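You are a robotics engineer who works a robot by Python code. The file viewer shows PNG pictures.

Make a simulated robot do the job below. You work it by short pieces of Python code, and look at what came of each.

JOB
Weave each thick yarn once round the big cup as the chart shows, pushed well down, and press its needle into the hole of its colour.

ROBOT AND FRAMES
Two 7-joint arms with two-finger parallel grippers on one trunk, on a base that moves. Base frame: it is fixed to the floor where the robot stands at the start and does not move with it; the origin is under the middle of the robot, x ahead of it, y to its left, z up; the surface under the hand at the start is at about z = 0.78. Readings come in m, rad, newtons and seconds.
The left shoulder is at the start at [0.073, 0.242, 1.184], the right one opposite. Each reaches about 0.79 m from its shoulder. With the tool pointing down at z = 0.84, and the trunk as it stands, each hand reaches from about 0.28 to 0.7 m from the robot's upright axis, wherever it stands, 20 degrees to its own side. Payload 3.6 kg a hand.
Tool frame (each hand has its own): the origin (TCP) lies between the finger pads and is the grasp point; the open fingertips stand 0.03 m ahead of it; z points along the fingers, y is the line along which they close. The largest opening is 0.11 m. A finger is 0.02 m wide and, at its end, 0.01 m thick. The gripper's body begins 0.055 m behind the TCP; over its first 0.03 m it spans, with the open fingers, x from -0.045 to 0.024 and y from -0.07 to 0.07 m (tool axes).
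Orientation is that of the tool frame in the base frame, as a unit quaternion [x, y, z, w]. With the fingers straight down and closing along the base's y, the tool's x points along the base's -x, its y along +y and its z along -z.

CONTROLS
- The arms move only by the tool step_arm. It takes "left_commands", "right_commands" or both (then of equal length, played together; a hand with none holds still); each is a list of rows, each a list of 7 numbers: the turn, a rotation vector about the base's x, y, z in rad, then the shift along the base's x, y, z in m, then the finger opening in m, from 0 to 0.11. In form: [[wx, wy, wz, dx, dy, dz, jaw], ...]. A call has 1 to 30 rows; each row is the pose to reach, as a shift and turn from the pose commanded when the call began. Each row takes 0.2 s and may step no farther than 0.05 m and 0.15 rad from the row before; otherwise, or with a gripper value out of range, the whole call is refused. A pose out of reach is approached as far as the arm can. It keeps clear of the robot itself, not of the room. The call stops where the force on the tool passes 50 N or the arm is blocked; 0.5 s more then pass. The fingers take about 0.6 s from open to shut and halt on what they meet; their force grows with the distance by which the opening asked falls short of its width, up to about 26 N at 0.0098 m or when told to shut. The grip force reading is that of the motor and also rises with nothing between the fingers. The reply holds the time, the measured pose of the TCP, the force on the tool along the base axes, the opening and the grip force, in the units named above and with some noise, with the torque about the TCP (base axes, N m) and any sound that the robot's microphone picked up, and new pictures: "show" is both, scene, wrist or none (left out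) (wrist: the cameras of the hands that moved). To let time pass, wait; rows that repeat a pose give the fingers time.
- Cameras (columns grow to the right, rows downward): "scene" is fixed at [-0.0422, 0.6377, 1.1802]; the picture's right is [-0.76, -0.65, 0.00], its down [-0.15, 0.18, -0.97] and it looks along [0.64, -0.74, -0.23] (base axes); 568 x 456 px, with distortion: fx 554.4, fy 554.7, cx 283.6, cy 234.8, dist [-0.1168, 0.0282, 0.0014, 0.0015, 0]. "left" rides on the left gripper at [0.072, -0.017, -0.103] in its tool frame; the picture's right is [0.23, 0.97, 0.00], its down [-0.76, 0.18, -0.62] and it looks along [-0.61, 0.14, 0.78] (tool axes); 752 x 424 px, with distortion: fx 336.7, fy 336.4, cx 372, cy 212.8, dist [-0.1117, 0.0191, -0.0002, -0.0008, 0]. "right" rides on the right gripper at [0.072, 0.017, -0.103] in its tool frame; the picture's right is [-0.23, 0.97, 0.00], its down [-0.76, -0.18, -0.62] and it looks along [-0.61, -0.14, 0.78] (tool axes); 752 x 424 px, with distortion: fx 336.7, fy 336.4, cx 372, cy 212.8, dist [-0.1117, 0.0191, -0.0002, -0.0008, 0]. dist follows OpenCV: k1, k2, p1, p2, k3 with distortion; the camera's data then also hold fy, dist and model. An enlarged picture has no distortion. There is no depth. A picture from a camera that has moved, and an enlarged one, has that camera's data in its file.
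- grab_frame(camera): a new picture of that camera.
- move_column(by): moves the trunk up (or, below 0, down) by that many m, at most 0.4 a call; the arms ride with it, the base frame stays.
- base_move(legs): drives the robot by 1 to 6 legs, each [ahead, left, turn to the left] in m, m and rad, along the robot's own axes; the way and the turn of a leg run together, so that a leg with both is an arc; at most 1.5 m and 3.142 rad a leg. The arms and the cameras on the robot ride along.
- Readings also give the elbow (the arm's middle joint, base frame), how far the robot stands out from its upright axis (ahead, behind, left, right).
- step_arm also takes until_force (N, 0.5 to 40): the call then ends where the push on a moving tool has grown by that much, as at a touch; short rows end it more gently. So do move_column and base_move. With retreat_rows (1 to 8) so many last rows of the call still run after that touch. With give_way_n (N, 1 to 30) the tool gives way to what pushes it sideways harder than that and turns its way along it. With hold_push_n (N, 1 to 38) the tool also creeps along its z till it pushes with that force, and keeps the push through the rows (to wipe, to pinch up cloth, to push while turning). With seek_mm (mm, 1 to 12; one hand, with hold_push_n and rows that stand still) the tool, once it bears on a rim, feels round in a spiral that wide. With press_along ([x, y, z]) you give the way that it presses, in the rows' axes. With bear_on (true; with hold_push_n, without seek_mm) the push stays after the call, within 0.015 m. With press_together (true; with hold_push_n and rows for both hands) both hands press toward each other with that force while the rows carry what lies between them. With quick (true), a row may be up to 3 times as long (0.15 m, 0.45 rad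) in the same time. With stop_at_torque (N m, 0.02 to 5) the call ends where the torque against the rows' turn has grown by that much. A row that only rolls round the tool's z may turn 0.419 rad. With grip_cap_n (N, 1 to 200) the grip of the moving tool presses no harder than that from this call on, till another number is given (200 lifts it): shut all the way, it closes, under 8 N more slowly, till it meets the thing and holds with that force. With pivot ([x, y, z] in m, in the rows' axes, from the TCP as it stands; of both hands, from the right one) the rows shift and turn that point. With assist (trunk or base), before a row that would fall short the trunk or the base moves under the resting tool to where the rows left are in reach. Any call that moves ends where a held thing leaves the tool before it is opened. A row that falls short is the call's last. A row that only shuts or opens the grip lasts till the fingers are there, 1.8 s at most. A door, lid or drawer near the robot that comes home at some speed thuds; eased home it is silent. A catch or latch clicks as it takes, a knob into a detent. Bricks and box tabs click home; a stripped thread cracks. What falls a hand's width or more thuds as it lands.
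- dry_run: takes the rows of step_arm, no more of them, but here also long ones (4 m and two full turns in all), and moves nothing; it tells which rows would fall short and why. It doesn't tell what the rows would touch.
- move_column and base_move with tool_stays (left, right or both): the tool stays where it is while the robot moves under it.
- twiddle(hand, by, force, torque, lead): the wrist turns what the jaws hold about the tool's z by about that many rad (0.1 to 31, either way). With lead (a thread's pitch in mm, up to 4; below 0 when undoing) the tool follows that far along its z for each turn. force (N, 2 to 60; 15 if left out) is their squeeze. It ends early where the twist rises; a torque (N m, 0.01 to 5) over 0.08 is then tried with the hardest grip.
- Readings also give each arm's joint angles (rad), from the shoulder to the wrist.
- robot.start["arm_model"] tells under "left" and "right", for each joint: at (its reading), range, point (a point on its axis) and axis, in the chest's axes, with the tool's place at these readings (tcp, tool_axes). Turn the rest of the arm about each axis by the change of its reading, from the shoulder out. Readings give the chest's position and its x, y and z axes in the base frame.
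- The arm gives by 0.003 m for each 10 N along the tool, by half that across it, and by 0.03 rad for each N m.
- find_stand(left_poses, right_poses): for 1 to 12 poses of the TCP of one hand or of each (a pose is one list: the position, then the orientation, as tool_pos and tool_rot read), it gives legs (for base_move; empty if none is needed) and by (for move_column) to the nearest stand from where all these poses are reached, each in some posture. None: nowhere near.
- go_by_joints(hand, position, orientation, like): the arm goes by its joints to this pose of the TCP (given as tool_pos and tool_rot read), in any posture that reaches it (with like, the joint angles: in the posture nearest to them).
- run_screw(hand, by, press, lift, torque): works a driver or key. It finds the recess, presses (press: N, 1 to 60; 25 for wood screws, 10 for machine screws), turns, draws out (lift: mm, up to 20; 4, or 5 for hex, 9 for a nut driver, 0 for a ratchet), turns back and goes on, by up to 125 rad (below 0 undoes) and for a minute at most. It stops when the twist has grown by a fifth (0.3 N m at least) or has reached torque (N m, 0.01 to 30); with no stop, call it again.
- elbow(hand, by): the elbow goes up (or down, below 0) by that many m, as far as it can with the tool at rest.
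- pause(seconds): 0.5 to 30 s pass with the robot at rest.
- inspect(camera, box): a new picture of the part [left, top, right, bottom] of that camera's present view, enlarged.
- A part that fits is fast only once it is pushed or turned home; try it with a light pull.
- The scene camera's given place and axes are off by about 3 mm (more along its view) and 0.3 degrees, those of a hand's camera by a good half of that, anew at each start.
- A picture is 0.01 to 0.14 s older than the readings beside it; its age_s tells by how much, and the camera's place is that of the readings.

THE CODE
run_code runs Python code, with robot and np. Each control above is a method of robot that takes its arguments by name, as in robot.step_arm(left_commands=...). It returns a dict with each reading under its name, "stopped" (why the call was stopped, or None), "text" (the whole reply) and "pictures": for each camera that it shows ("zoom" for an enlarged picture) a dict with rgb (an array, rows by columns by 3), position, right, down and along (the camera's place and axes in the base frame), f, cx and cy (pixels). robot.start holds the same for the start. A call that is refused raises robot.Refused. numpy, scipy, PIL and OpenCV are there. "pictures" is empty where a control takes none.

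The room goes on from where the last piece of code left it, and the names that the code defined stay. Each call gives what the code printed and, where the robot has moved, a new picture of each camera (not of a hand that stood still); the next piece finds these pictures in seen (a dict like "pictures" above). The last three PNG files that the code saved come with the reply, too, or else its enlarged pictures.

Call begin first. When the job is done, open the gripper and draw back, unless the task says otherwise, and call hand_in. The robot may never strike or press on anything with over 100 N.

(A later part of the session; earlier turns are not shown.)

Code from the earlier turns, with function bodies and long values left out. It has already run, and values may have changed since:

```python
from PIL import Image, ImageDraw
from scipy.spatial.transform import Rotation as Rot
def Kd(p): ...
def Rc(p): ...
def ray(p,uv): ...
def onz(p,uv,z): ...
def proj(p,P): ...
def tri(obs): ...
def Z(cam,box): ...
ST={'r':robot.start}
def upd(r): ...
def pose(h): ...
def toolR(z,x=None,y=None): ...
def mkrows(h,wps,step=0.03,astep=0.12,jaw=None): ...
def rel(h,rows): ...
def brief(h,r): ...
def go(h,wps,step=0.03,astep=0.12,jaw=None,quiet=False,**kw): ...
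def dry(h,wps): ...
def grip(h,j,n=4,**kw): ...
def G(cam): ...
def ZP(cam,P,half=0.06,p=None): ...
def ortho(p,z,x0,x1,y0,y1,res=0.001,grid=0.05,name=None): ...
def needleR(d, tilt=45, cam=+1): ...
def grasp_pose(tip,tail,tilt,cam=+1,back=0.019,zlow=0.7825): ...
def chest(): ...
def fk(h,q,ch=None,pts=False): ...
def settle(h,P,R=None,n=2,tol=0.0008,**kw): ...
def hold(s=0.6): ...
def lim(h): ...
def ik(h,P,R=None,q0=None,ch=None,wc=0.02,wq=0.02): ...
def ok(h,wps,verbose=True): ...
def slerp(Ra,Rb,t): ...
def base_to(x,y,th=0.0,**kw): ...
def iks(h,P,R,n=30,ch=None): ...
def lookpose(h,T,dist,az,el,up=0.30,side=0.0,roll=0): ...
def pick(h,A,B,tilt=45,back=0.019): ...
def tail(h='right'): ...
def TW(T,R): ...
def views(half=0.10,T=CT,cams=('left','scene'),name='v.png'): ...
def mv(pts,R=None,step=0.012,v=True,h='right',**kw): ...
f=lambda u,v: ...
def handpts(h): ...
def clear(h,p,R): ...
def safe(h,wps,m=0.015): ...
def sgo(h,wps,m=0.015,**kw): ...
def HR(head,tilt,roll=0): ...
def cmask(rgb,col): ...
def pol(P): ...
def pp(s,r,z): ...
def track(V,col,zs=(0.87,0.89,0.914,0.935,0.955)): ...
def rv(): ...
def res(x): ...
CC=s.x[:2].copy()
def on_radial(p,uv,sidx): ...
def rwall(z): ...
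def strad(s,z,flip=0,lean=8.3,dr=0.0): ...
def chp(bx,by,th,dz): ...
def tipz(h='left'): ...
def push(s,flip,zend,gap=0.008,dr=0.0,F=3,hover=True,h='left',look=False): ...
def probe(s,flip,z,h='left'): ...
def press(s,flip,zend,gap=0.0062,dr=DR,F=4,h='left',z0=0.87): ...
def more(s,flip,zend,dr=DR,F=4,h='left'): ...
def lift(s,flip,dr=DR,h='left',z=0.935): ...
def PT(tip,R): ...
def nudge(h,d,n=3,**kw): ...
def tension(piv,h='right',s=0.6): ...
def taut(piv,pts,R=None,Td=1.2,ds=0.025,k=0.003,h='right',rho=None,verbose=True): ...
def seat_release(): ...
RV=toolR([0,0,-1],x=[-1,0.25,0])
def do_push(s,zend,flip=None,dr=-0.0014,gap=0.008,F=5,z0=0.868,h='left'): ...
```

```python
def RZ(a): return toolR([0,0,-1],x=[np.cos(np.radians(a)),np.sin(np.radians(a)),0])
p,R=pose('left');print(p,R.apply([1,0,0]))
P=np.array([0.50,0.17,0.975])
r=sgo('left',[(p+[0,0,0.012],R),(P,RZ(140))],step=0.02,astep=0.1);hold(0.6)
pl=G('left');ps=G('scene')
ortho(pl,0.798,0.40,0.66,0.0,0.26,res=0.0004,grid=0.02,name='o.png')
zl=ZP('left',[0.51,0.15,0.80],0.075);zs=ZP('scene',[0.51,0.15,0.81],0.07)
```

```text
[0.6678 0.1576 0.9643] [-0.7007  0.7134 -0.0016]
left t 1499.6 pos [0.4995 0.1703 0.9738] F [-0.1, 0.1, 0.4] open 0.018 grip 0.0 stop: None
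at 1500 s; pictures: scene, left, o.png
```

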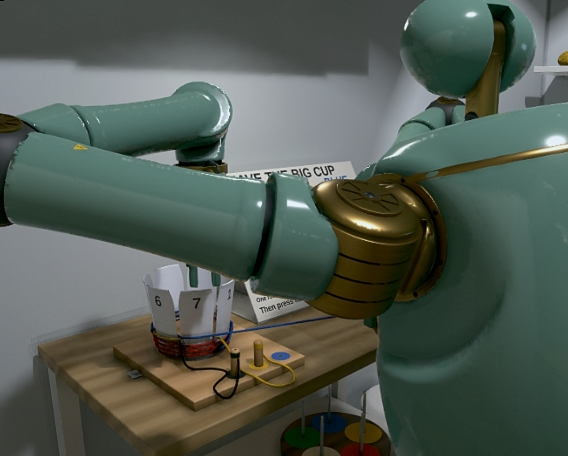

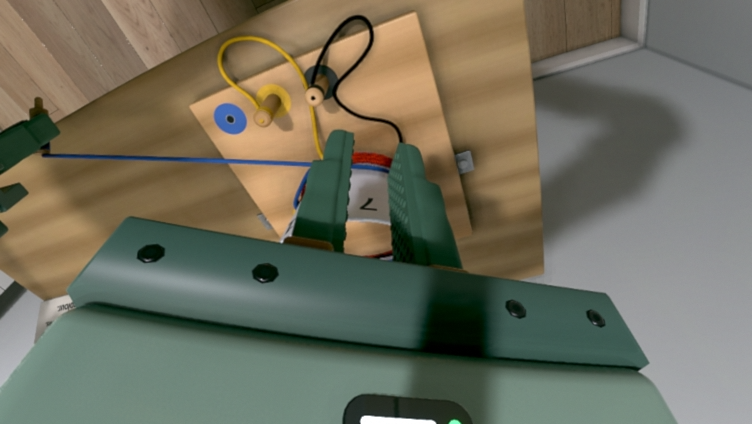

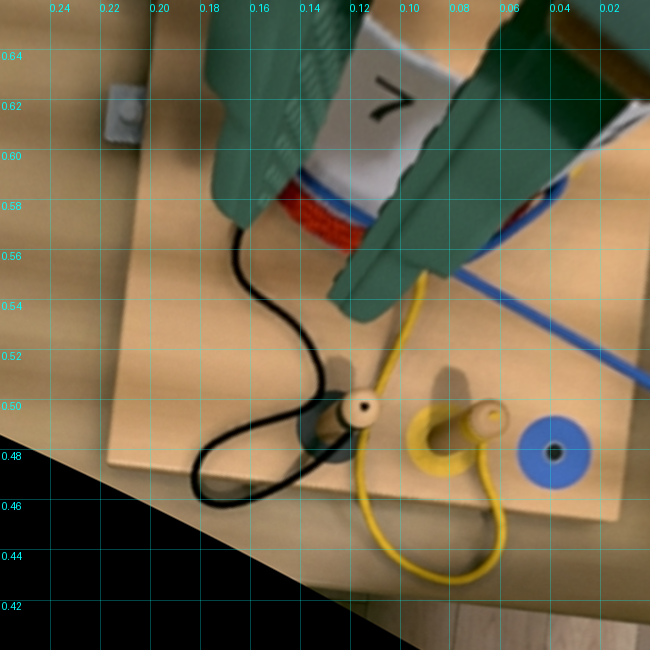

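```python
def inv_pt(phi,l0=0.2853,phi0=148,rho=0.064,z=0.845):
    a=np.radians(phi);l=l0-rho*np.radians(phi-phi0)
    return np.array([CC[0]+rho*np.cos(a)-l*np.sin(a),CC[1]+rho*np.sin(a)+l*np.cos(a),z])
phis=np.linspace(148,180,7)
wps=[TW(inv_pt(f,l0=0.2853-0.005),RZ(165.5+(f-148)/32*45)) for f in phis]
print([np.round(w[0],3) for w in wps])
print(safe('right',wps),ok('right',wps))
r=sgo('right',wps,step=0.008,astep=0.05,until_force=2.5);r=hold(0.8);print(tail(),r['right_mean force'])
o=views()
```

```text
[array([ 0.392, -0.095,  0.855]), array([ 0.414, -0.11 ,  0.855]), array([ 0.437, -0.123,  0.855]), array([ 0.46 , -0.133,  0.855]), array([ 0.484, -0.141,  0.855]), array([ 0.508, -0.147,  0.855]), array([ 0.532, -0.151,  0.855])]
True True
right t 1507.1 pos [ 0.5325 -0.1514  0.8542] F [0.3, 2.7, 0.0] open 0.0127 grip 26.2 stop: None
[ 0.5497 -0.1423  0.844 ] [-0.18, 1.66, -0.43]
at 1508 s; pictures: scene, right, 1774_zoom.png, 1776_zoom.png
```

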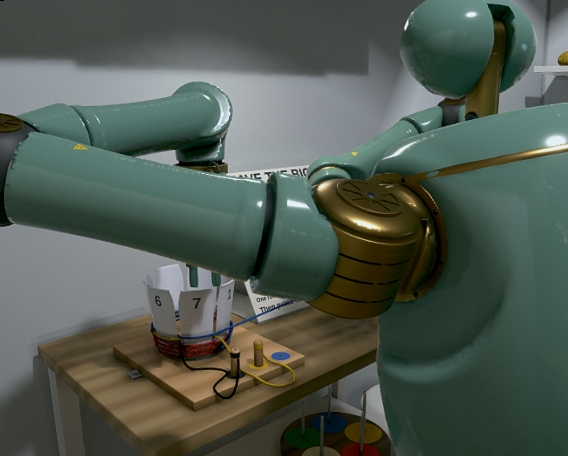

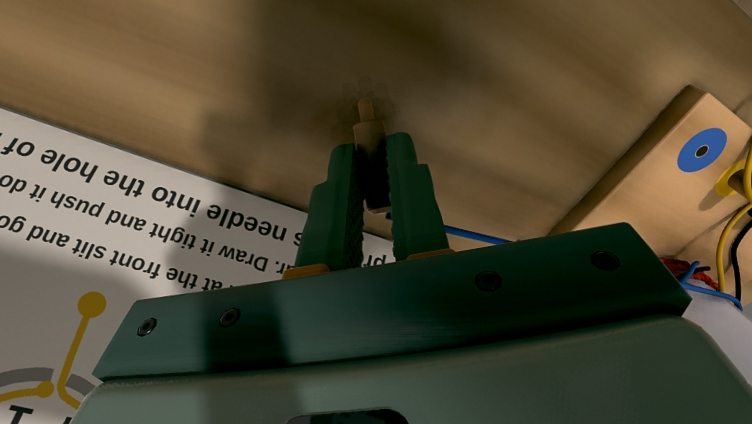

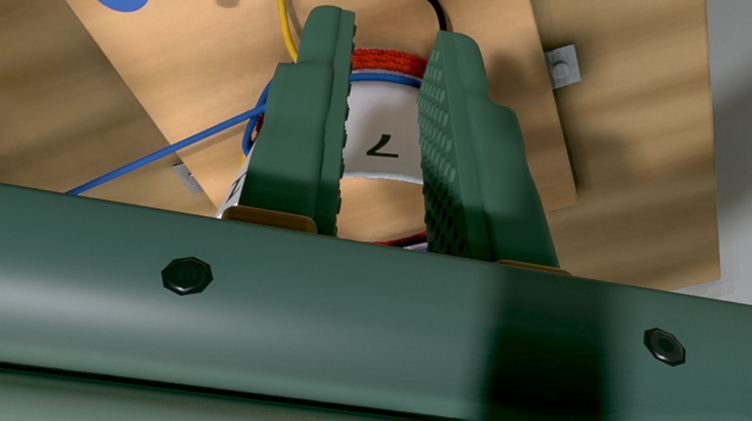

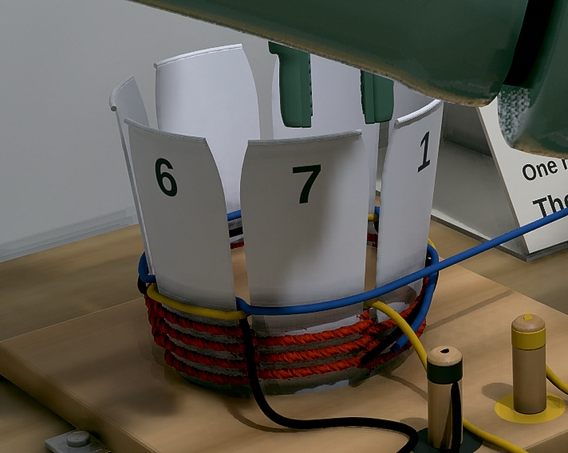

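```python
R1=RZ(134);B=np.array([0.487,0.164,0])
r=sgo('left',[(B+[0,0,0.95],R1),(B+[0,0,0.885],R1)],step=0.012,until_force=3);hold(0.6)
pl=G('left');ps=G('scene')
zl=ZP('left',[0.487,0.16,0.80],0.05);zs=ZP('scene',[0.487,0.16,0.81],0.05)
im=ortho(zl,0.798,0.44,0.54,0.11,0.21,res=0.0002,grid=0.01,name='o.png')
Image.fromarray(zl['rgb']).save('a.png');Image.fromarray(zs['rgb']).save('b.png')
```

```text
left t 1512.1 pos [0.4878 0.1622 0.8872] F [0.9, 0.6, 0.0] open 0.018 grip 0.0 stop: None
at 1513 s; pictures: scene, left, o.png, a.png, b.png
```

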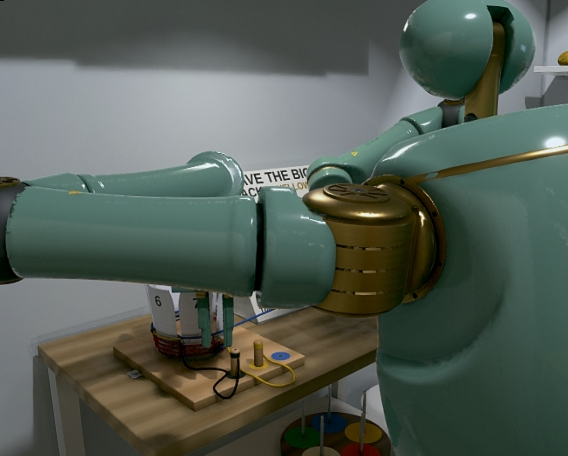

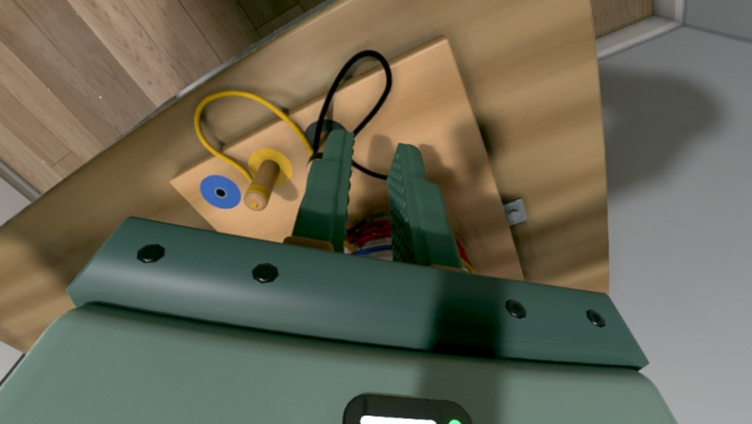

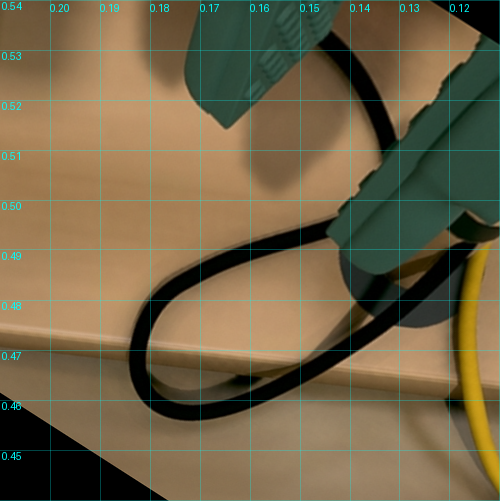

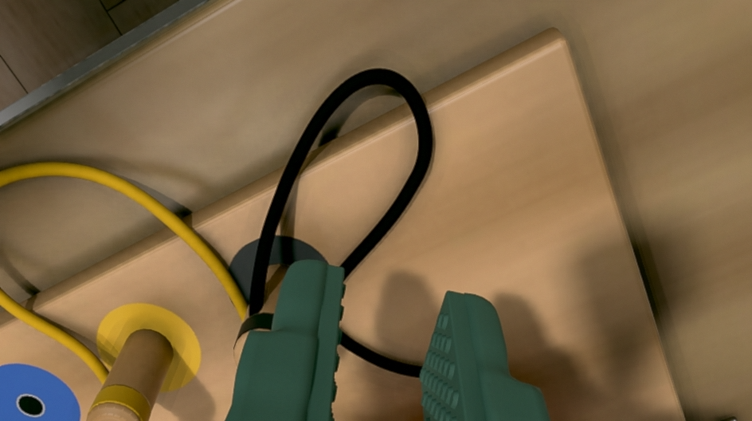

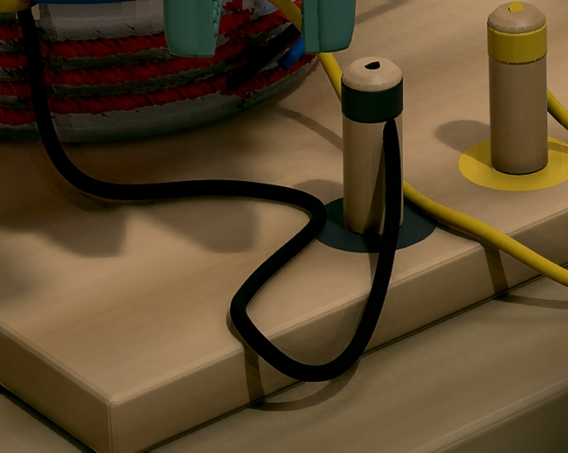

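```python
R1=RZ(131);B=np.array([0.4865,0.1665,0])
r=sgo('left',[(B+[0,0,0.88],R1)],step=0.012,jaw=0.015,until_force=3);hold(0.5);settle('left',B+[0,0,0.88],R1)
r=sgo('left',[(B+[0,0,0.835],R1)],step=0.005,until_force=3);r=hold(0.5);print(tipz(),r['left_mean force'])
settle('left',B+[0,0,0.835],R1,until_force=3)
zl=ZP('left',[0.487,0.166,0.80],0.04);zs=ZP('scene',[0.487,0.166,0.81],0.045)
```

```text
left t 1513.5 pos [0.4852 0.1671 0.8795] F [1.1, 0.3, -0.8] open 0.0151 grip 0.1 stop: None
left t 1517.8 pos [0.4867 0.167  0.8344] F [0.5, 0.7, -0.4] open 0.0151 grip 0.0 stop: None
[0.4866 0.1668 0.8044] [-0.17, 0.39, 0.28]
at 1518 s; pictures: scene, left, 1797_zoom.png, 1799_zoom.png
```

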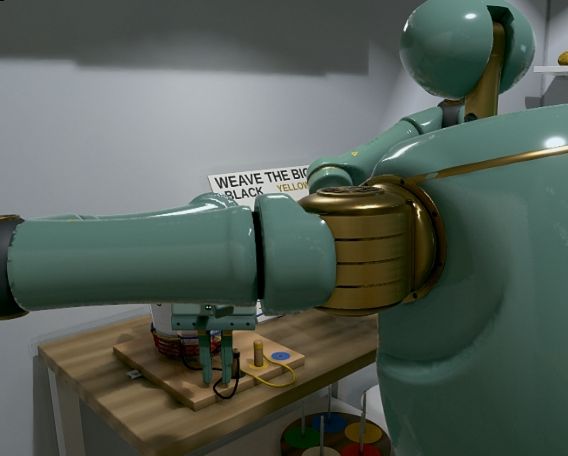

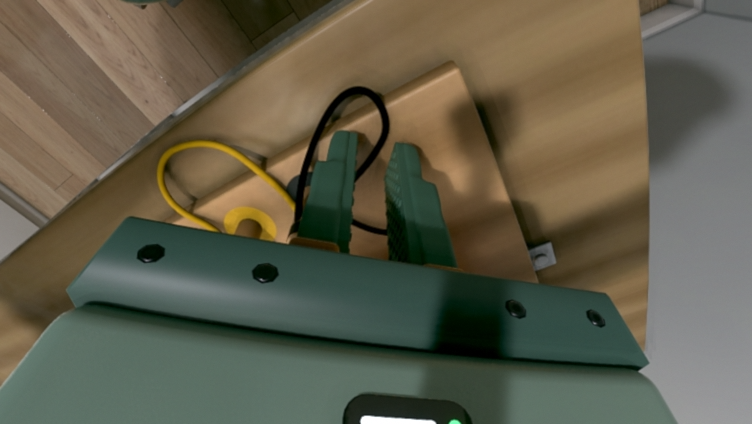

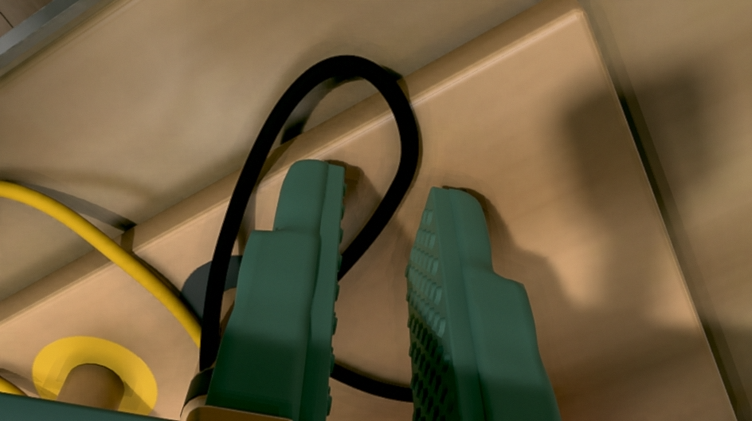

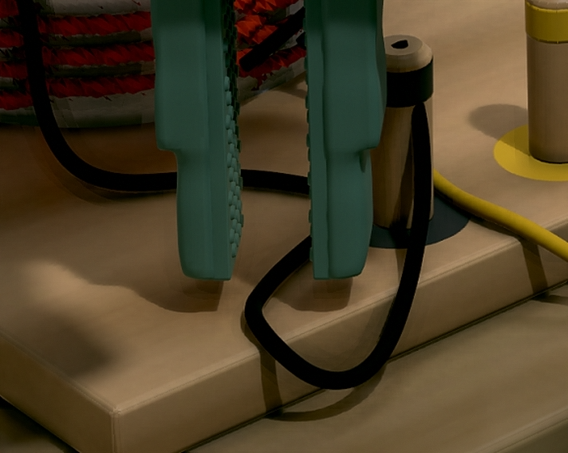

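```python
r=nudge('left',[0,0,-0.0095],n=14,until_force=2.5);r=hold(0.5);print(tipz(),r['left_mean force'])
if r['left_mean force'][2]>0.8:
    nudge('left',[0,0,0.0005],n=2);r=hold(0.5);print(tipz(),r['left_mean force'])
r=grip('left',0.0,n=6,grip_cap_n=12)
p,R=pose('left')
r=go('left',[(p+[0,0,0.02],R)],step=0.004,until_force=3);hold(0.5)
zl=ZP('left',tipz(),0.04);zs=ZP('scene',[0.487,0.166,0.815],0.045)
```

```text
[0.4856 0.1676 0.7957] [-0.18, -0.38, 1.62]
[0.4871 0.1668 0.7958] [-0.1, -0.23, -0.33]
left t 1525.0 pos [0.4871 0.1668 0.8255] F [-0.2, -0.1, -0.1] open 0.0025 grip 13.2 stop: None
left t 1526.6 pos [0.4869 0.1673 0.8463] F [0.0, -0.3, -0.5] open 0.0025 grip 12.8 stop: None
at 1527 s; pictures: scene, left, 1809_zoom.png, 1811_zoom.png
```

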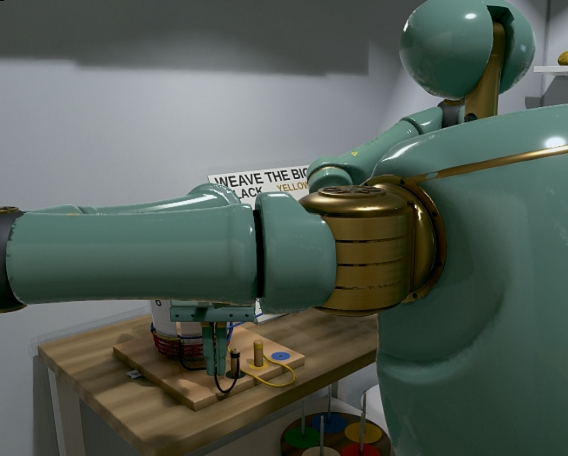

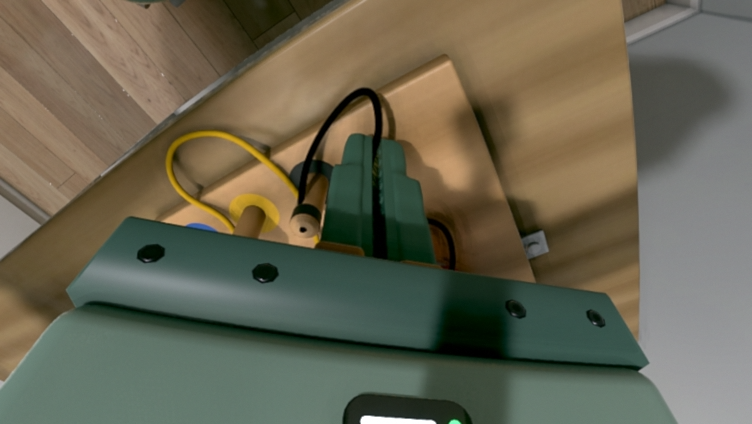

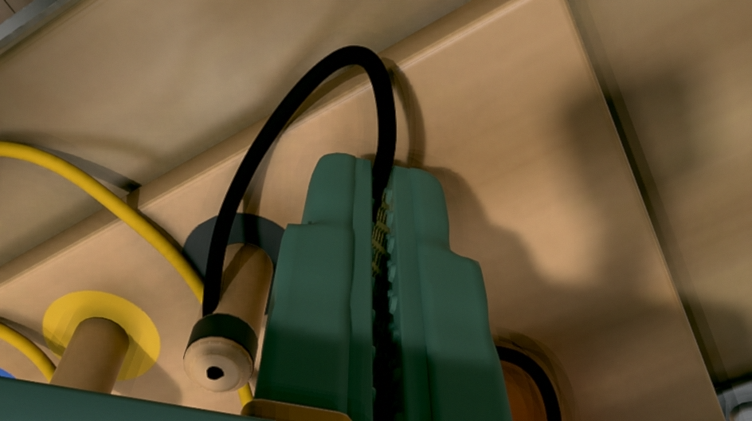

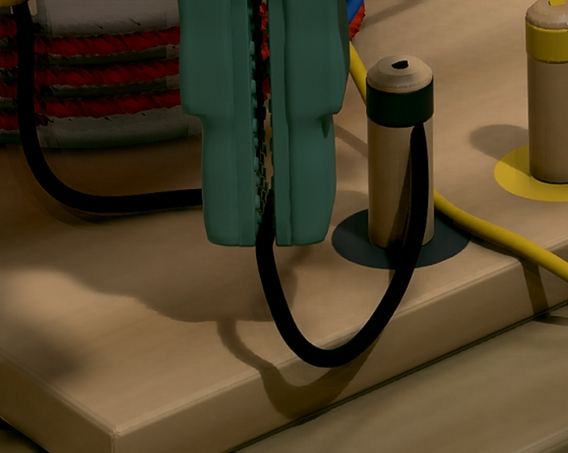

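```python
def tipP(t,R): return (np.array(t,float)-R.apply([0,0,0.03]),R)
r=sgo('left',[tipP([0.455,0.165,0.826],RZ(155))],step=0.006,astep=0.06,until_force=2.5);hold(0.5)
r=sgo('left',[tipP([0.418,0.163,0.826],RZ(155))],step=0.0015,astep=0.06,until_force=2.2);r=hold(0.6);print(tipz(),r['left_mean force'],r['right_mean force'])
zs=ZP('scene',[0.53,0.14,0.83],0.10)
```

```text
left t 1528.9 pos [0.4547 0.166  0.8562] F [0.0, 0.2, -0.7] open 0.0025 grip 13.7 stop: None
left hand would fall short: row 1 (row 1: joint 4 at its end (1 is at the shoulder); short by 0.035 m and 0.017 rad; the last pose is in reach with the trunk moved by 0.1 m; with assist the robot looks for a place from which the rows are in reach)
Traceback (most recent call last):
  File "code154", line 4, in <module>
    r=sgo('left',[tipP([0.418,0.163,0.826],RZ(155))],step=0.0015,astep=0.06,until_force=2.2);r=hold(0.6);print(tipz(),r['left_mean force'],r['right_mean force'])
  File "code36", line 23, in sgo
    if not ok(h,wps): raise RuntimeError('not in reach')
                      ^^^^^^^^^^^^^^^^^^^^^^^^^^^^^^^^^^
RuntimeError: not in reach
at 1529 s; pictures: scene, left
```

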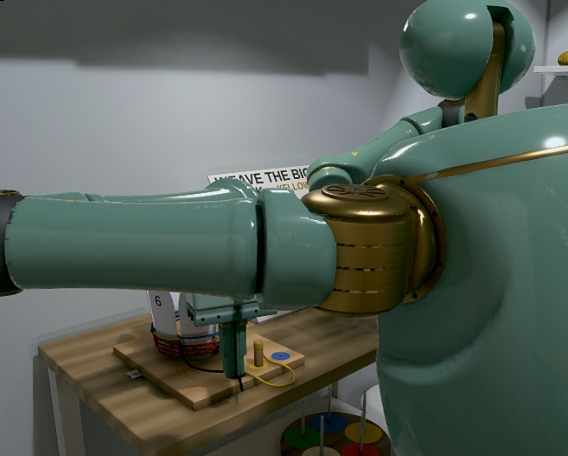

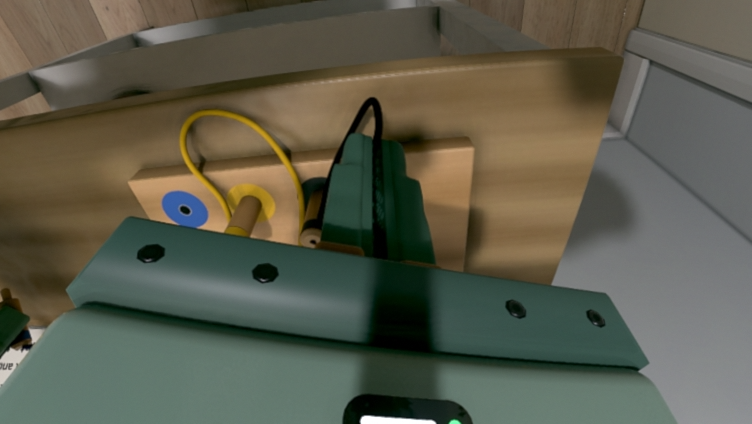

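```python
nudge('right',[0,0.004,0],n=4)
pl0=pose('left');pr0=pose('right')
r=upd(robot.move_column(by=0.08,tool_stays='both'));print(r['stopped'],r['right_ft_force'],r['left_ft_force'])
base_to(-0.03,0.05,-0.03,tool_stays='both');r=hold(0.6)
print(pose('left')[0]-pl0[0],pose('right')[0]-pr0[0],r['left_mean force'],r['right_mean force'])
zs=ZP('scene',[0.53,0.14,0.83],0.10)
```

```text
None [-0.1, 0.7, -0.1] [-0.4, 0.3, 0.7]
base [0.028, 0.0299, -0.106] None
[ 0.0007 -0.0019  0.0004] [ 0.0006 -0.0001  0.0017] [0.03, -0.01, 0.0] [-0.2, 0.41, -0.25]
at 1534 s; pictures: scene, right, 1823_zoom.png
```

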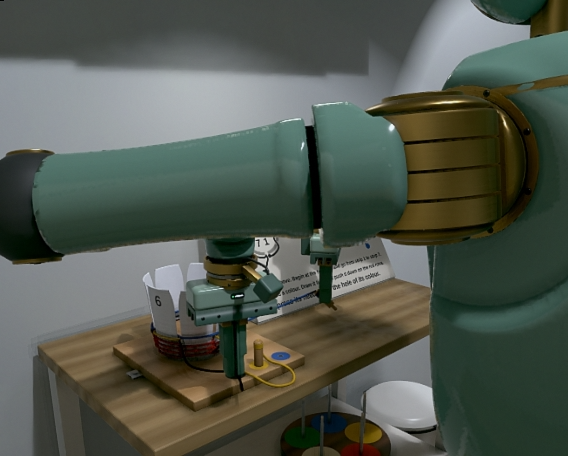

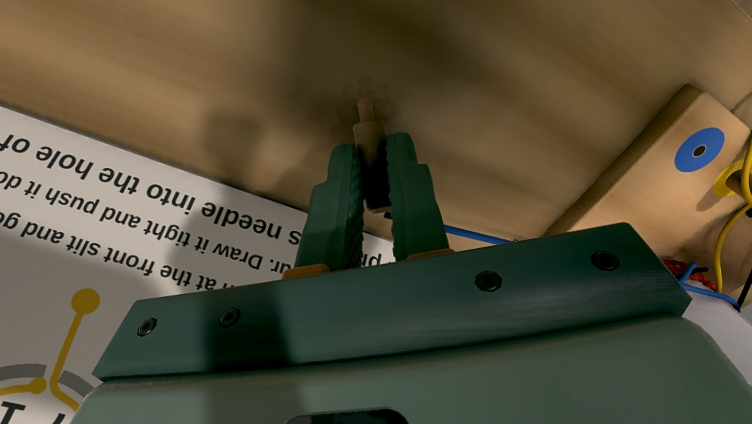

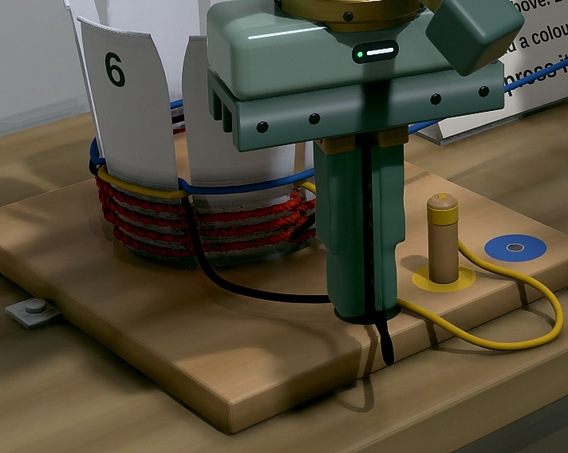

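```python
r=nudge('right',[0,-0.005,-0.002],n=8,until_force=1.5);r=hold(0.5);print(tail(),r['right_mean force'])
r=sgo('left',[tipP([0.418,0.163,0.826],RZ(155))],step=0.0015,astep=0.06,until_force=2.2);r=hold(0.6);print(tipz(),r['left_mean force'],r['right_mean force'])
zs=ZP('scene',[0.53,0.14,0.83],0.10)
```

```text
[ 0.5501 -0.1438  0.8428] [0.18, 1.73, -0.19]
left t 1542.1 pos [0.4251 0.164  0.856 ] F [1.7, -0.2, 0.5] open 0.0025 grip 13.4 stop: stopped in row 24 (left hand): the force on the tool changed by as much as was asked; the commanded pose now lies on the row's line, as far along as the tool got
[0.4251 0.1639 0.826 ] [1.96, 0.01, -0.12] [0.05, 2.24, -0.52]
at 1543 s; pictures: scene, right, left, 1831_zoom.png
```

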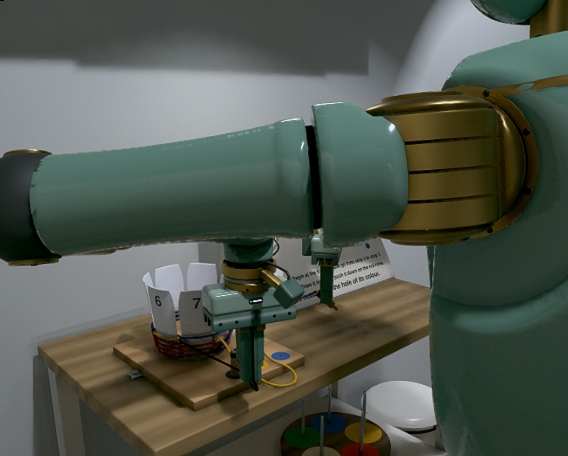

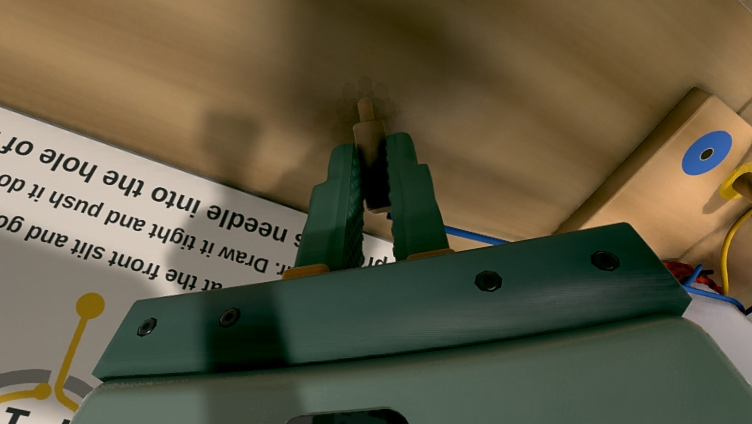

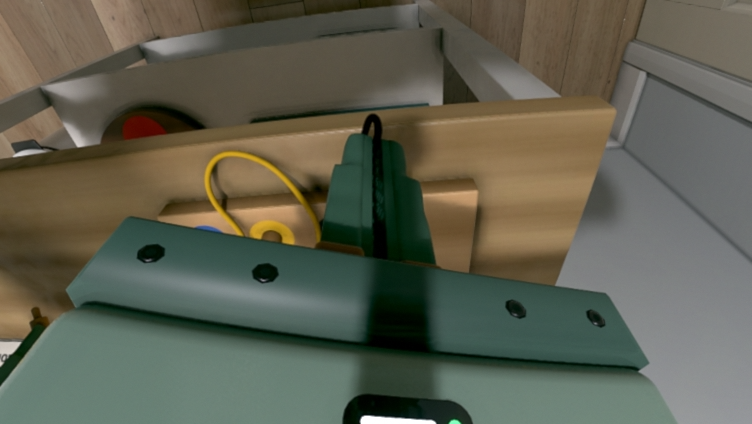

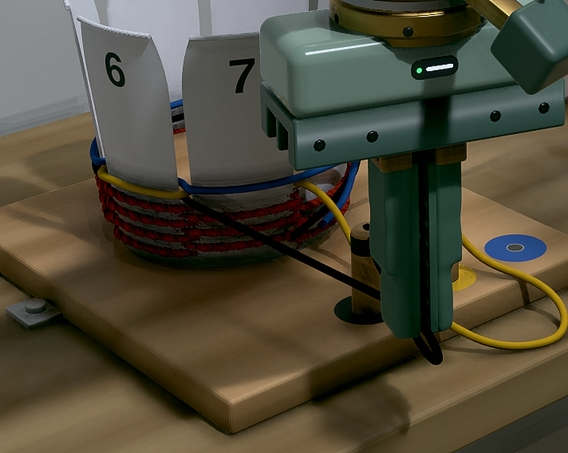

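```python
S6=np.array([0.582,0.153])
def bp(hd,L,z): return [S6[0]+L*np.cos(np.radians(hd)),S6[1]+L*np.sin(np.radians(hd)),z]
wps=[tipP(bp(177,0.152,0.842),RZ(155)),tipP(bp(183,0.150,0.857),RZ(157)),tipP(bp(195,0.150,0.857),RZ(160)),tipP(bp(207,0.150,0.857),RZ(162)),tipP(bp(217,0.150,0.855),RZ(165)),tipP(bp(226,0.150,0.851),RZ(165))]
r=sgo('left',wps,step=0.007,astep=0.06,until_force=2.0);r=hold(0.6);print(tipz(),r['left_mean force'],r['right_mean force'])
zs=ZP('scene',[0.53,0.11,0.83],0.09);zl=ZP('left',tipz()+[0.02,0.02,-0.01],0.07)
```

```text
left t 1548.4 pos [0.4573 0.0686 0.8846] F [2.3, 2.6, -0.1] open 0.0025 grip 13.0 stop: stopped in row 21 (left hand): the force on the tool changed by as much as was asked; the commanded pose now lies on the row's line, as far along as the tool got
[0.4578 0.069  0.8544] [1.51, 1.35, -0.83] [-0.06, 1.85, 0.03]
at 1549 s; pictures: scene, left, 1837_zoom.png, 1839_zoom.png
```

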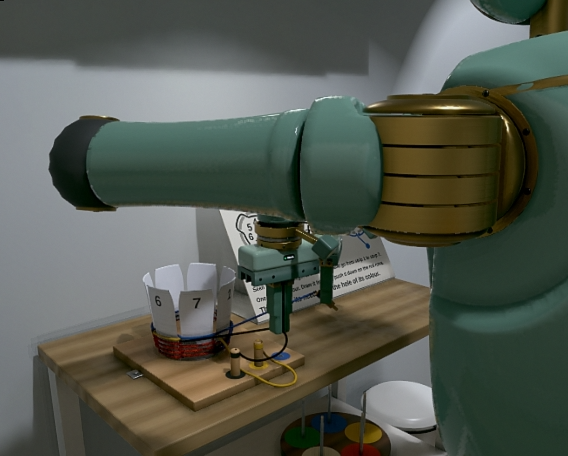

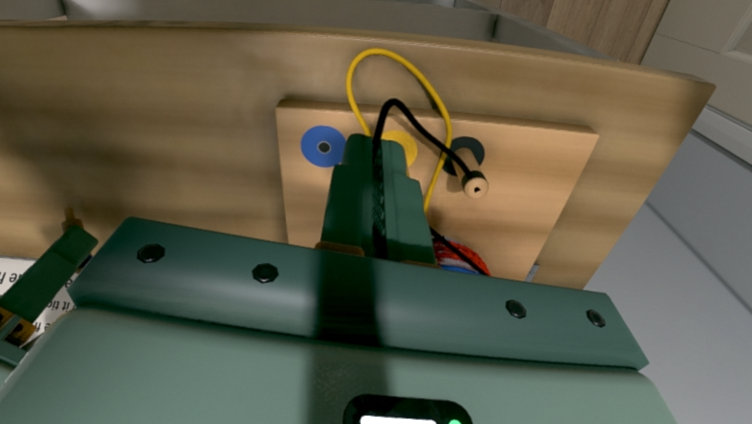

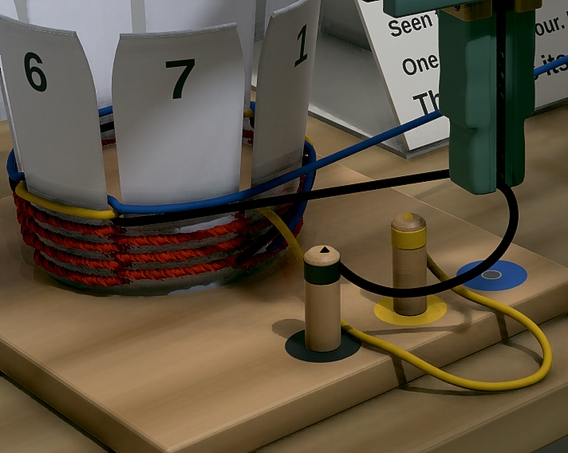

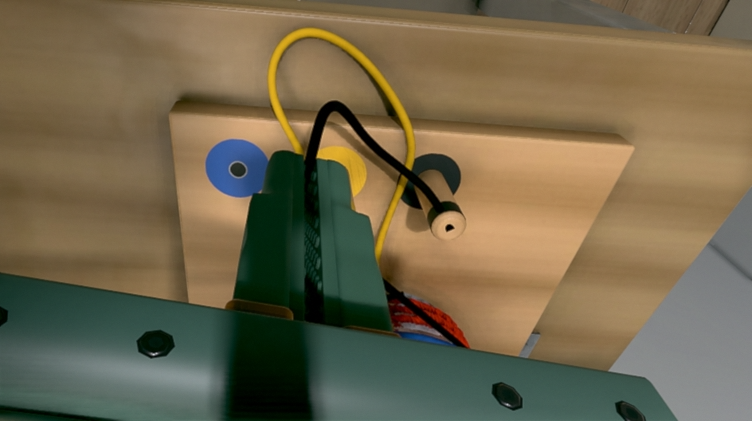

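```python
wps=[tipP(bp(218,0.144,0.858),RZ(162)),tipP(bp(228,0.141,0.864),RZ(160)),tipP(bp(236,0.139,0.866),RZ(158))]
r=sgo('left',wps,step=0.004,astep=0.06,until_force=3.5);r=hold(0.6);print(tipz(),r['left_mean force'],r['right_mean force'])
zs=ZP('scene',[0.53,0.10,0.83],0.09);zl=ZP('left',tipz()+[0.02,0.03,-0.02],0.07)
```

```text
left t 1553.4 pos [0.5038 0.0379 0.8954] F [0.6, 3.8, -0.9] open 0.0025 grip 13.4 stop: None
[0.5036 0.0377 0.8654] [1.23, 2.86, -0.98] [-0.11, 1.73, -0.03]
at 1554 s; pictures: scene, left, 1845_zoom.png, 1847_zoom.png
```

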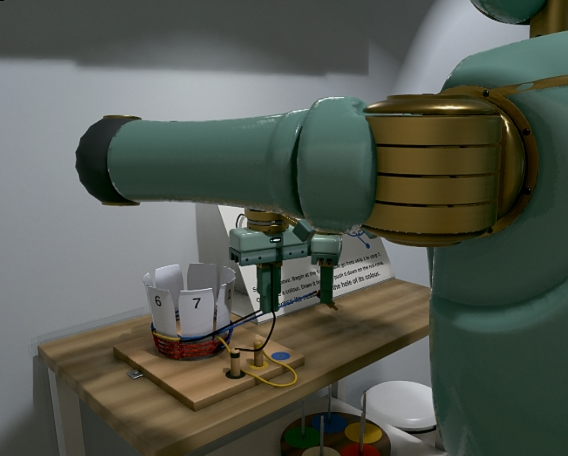

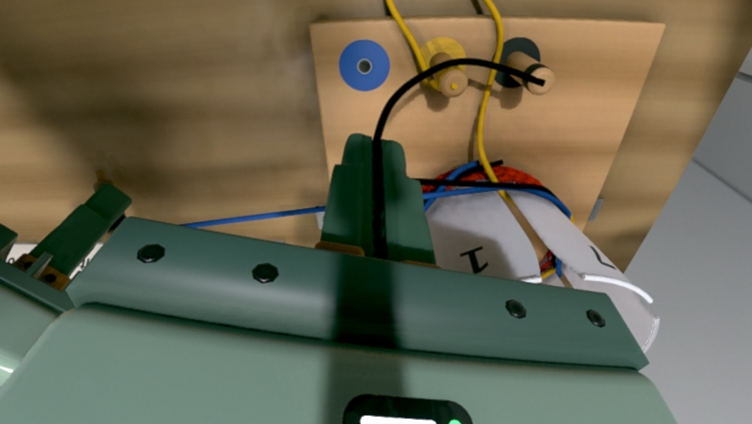

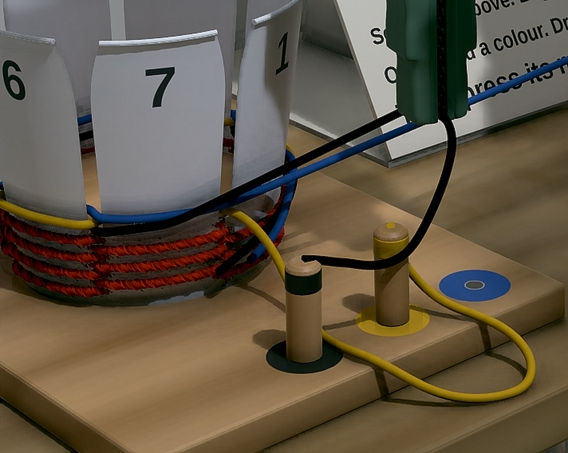

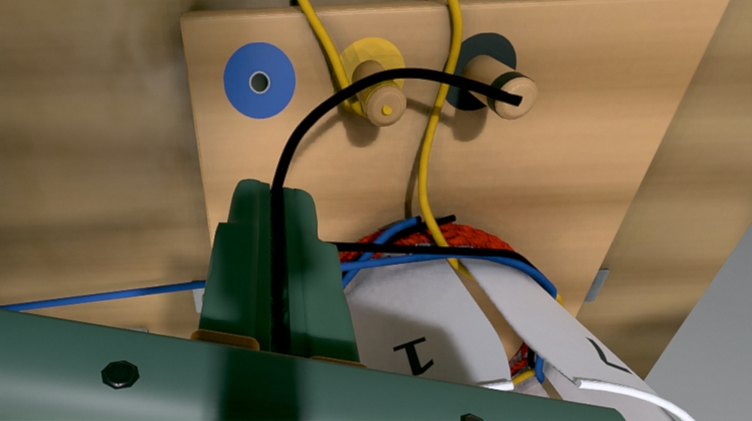

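```python
wps=[tipP([0.516,0.042,0.872],RZ(140)),tipP([0.531,0.042,0.874],RZ(122))]
r=sgo('left',wps,step=0.004,astep=0.06,until_force=4.5);r=hold(0.6);print(tipz(),r['left_mean force'],r['right_mean force'])
zs=ZP('scene',[0.53,0.10,0.83],0.09);zl=ZP('left',[0.52,0.08,0.83],0.07)
```

```text
left t 1557.0 pos [0.5295 0.043  0.9042] F [0.4, 2.6, -0.6] open 0.0024 grip 13.8 stop: None
[0.5295 0.043  0.8741] [0.26, 2.89, -1.1] [0.19, 1.88, 0.19]
at 1558 s; pictures: scene, left, 1853_zoom.png, 1855_zoom.png
```

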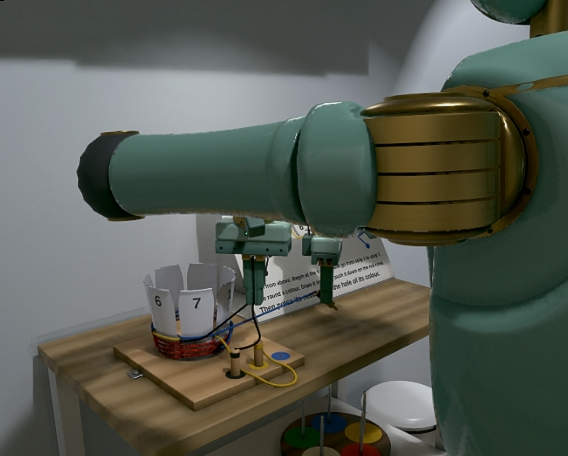

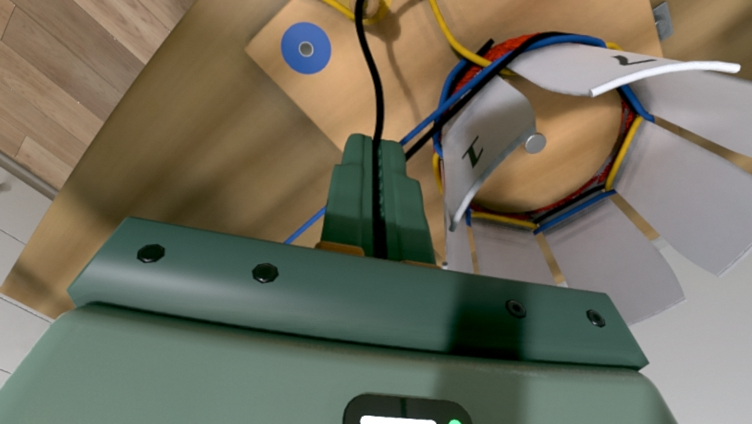

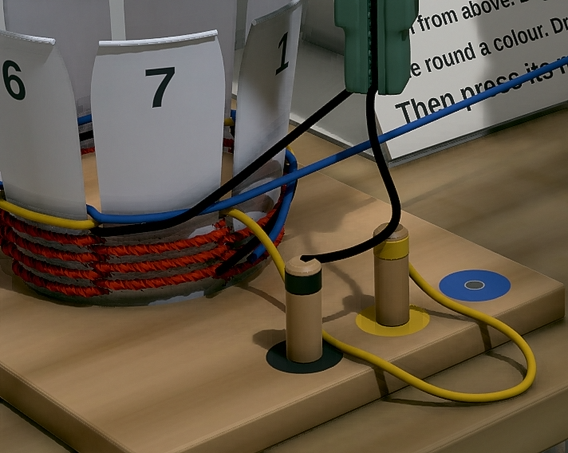

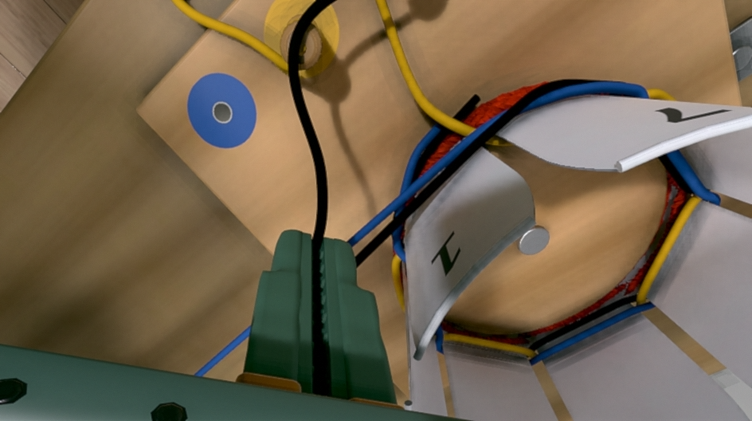

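```python
wps=[tipP([0.528,0.050,0.878],RZ(115)),tipP([0.527,0.057,0.888],RZ(98))]
r=sgo('left',wps,step=0.003,astep=0.05,until_force=4.5);r=hold(0.8);print(tipz(),r['left_mean force'],r['right_mean force'])
zs=ZP('scene',[0.53,0.10,0.84],0.09);zl=ZP('left',[0.52,0.08,0.83],0.07)
```

```text
left t 1559.8 pos [0.5279 0.0563 0.9188] F [-0.1, 0.1, -0.3] open 0.0024 grip 13.5 stop: None
[0.5279 0.056  0.8887] [0.14, 0.28, -0.2] [0.16, 1.9, -0.28]
at 1561 s; pictures: scene, left, 1861_zoom.png, 1863_zoom.png
```

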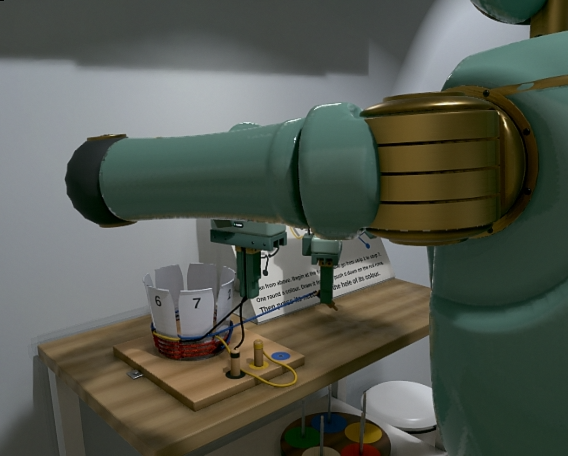

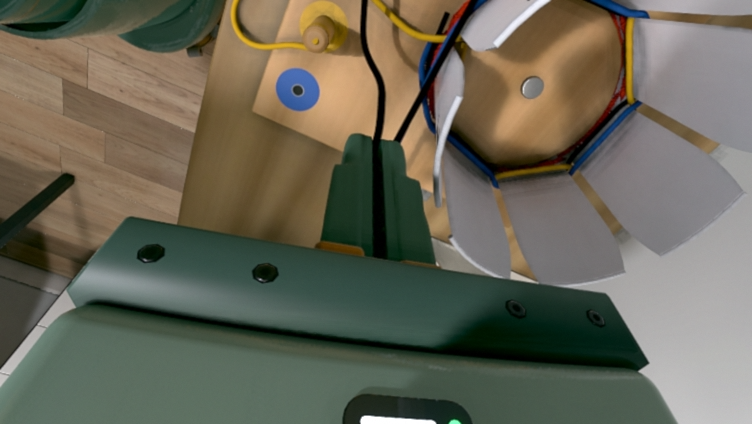

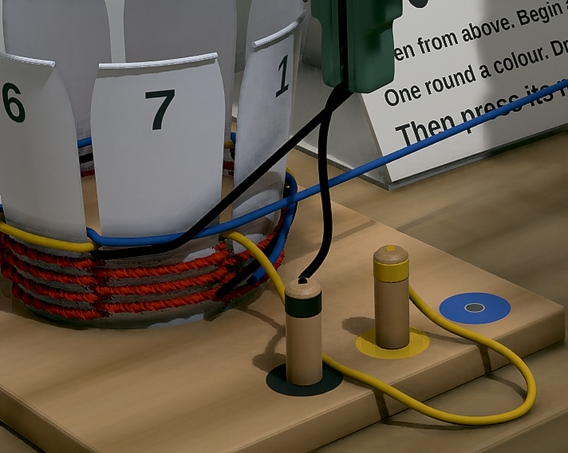

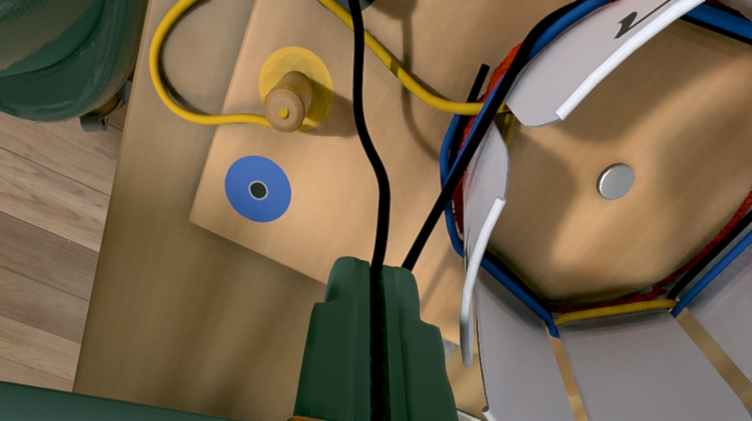

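```python
def RL(yaw,lean): return RZ(yaw)*Rot.from_rotvec([np.radians(-lean),0,0])
print(RL(130,15).apply([0,0,-1]))
wps=[tipP([0.526,0.048,0.872],RZ(115)),tipP([0.526,0.040,0.852],RL(125,6)),tipP([0.526,0.036,0.836],RL(130,13)),tipP([0.526,0.035,0.826],RL(130,16))]
r=sgo('left',wps,step=0.003,astep=0.05,until_force=3);r=hold(0.8);print(tipz(),r['left_mean force'],r['right_mean force'])
zs=ZP('scene',[0.53,0.10,0.83],0.09);zl=ZP('left',[0.53,0.08,0.83],0.07)
```

```text
[-0.1983 -0.1664  0.9659]
left t 1569.7 pos [0.5189 0.0309 0.8552] F [0.2, 2.3, 1.3] open 0.0027 grip 13.5 stop: None
[0.5254 0.0365 0.8266] [0.58, 2.68, 0.93] [0.17, 1.86, 0.16]
at 1571 s; pictures: scene, left, 1869_zoom.png, 1871_zoom.png
```

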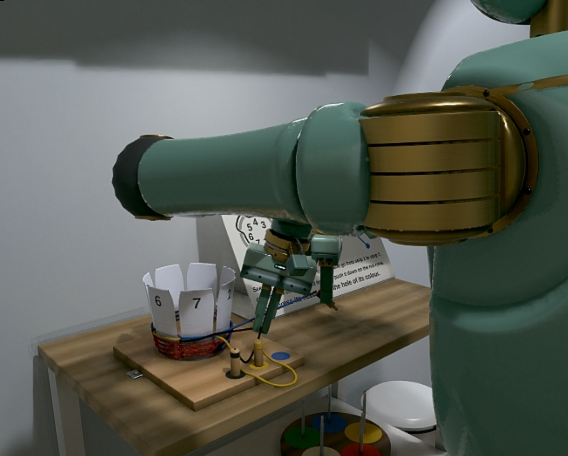

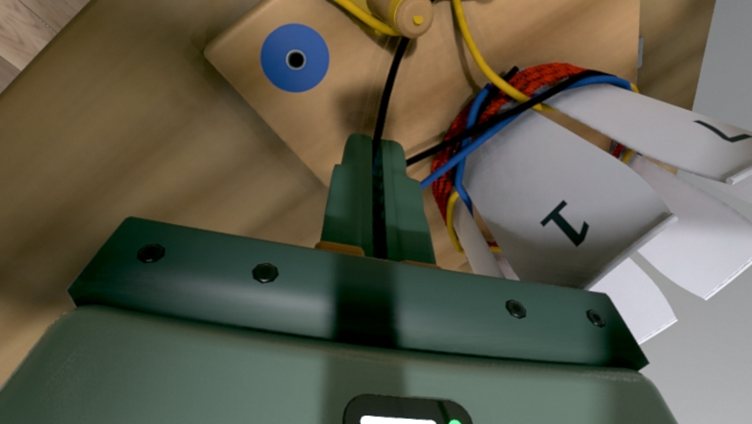

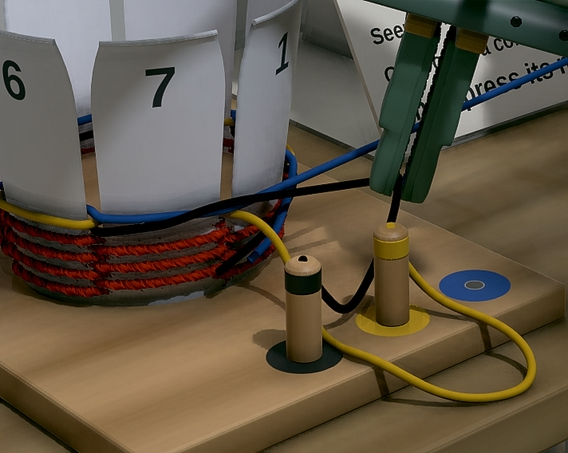

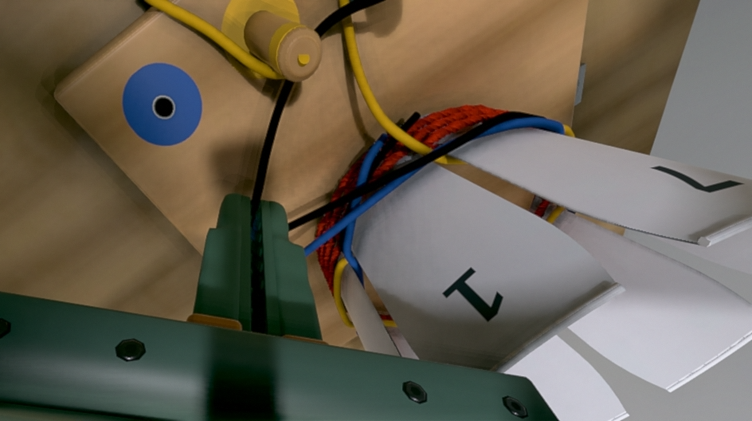

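```python
nudge('left',[0.001,0.003,-0.002],n=4)
r=grip('left',0.012,n=5);hold(0.6)
p,R=pose('left');u=R.apply([0,0,-1])
r=go('left',[(p+u*0.02,R),(p+u*0.02+[0,0,0.04],R)],step=0.004,until_force=2.5);r=hold(1.5);print(tipz(),r['left_mean force'],r['right_mean force'])
zs=ZP('scene',[0.53,0.10,0.83],0.09);zl=ZP('left',[0.53,0.08,0.82],0.08)
```

```text
left t 1573.6 pos [0.52   0.0329 0.8534] F [0.2, -0.7, -0.6] open 0.0113 grip 0.1 stop: None
left t 1578.1 pos [0.5176 0.0286 0.9124] F [-0.5, 0.3, 0.0] open 0.0113 grip 0.0 stop: None
[0.5239 0.0341 0.8834] [0.03, 0.09, -0.18] [0.17, 1.82, -0.02]
at 1580 s; pictures: scene, left, 1879_zoom.png, 1881_zoom.png
```

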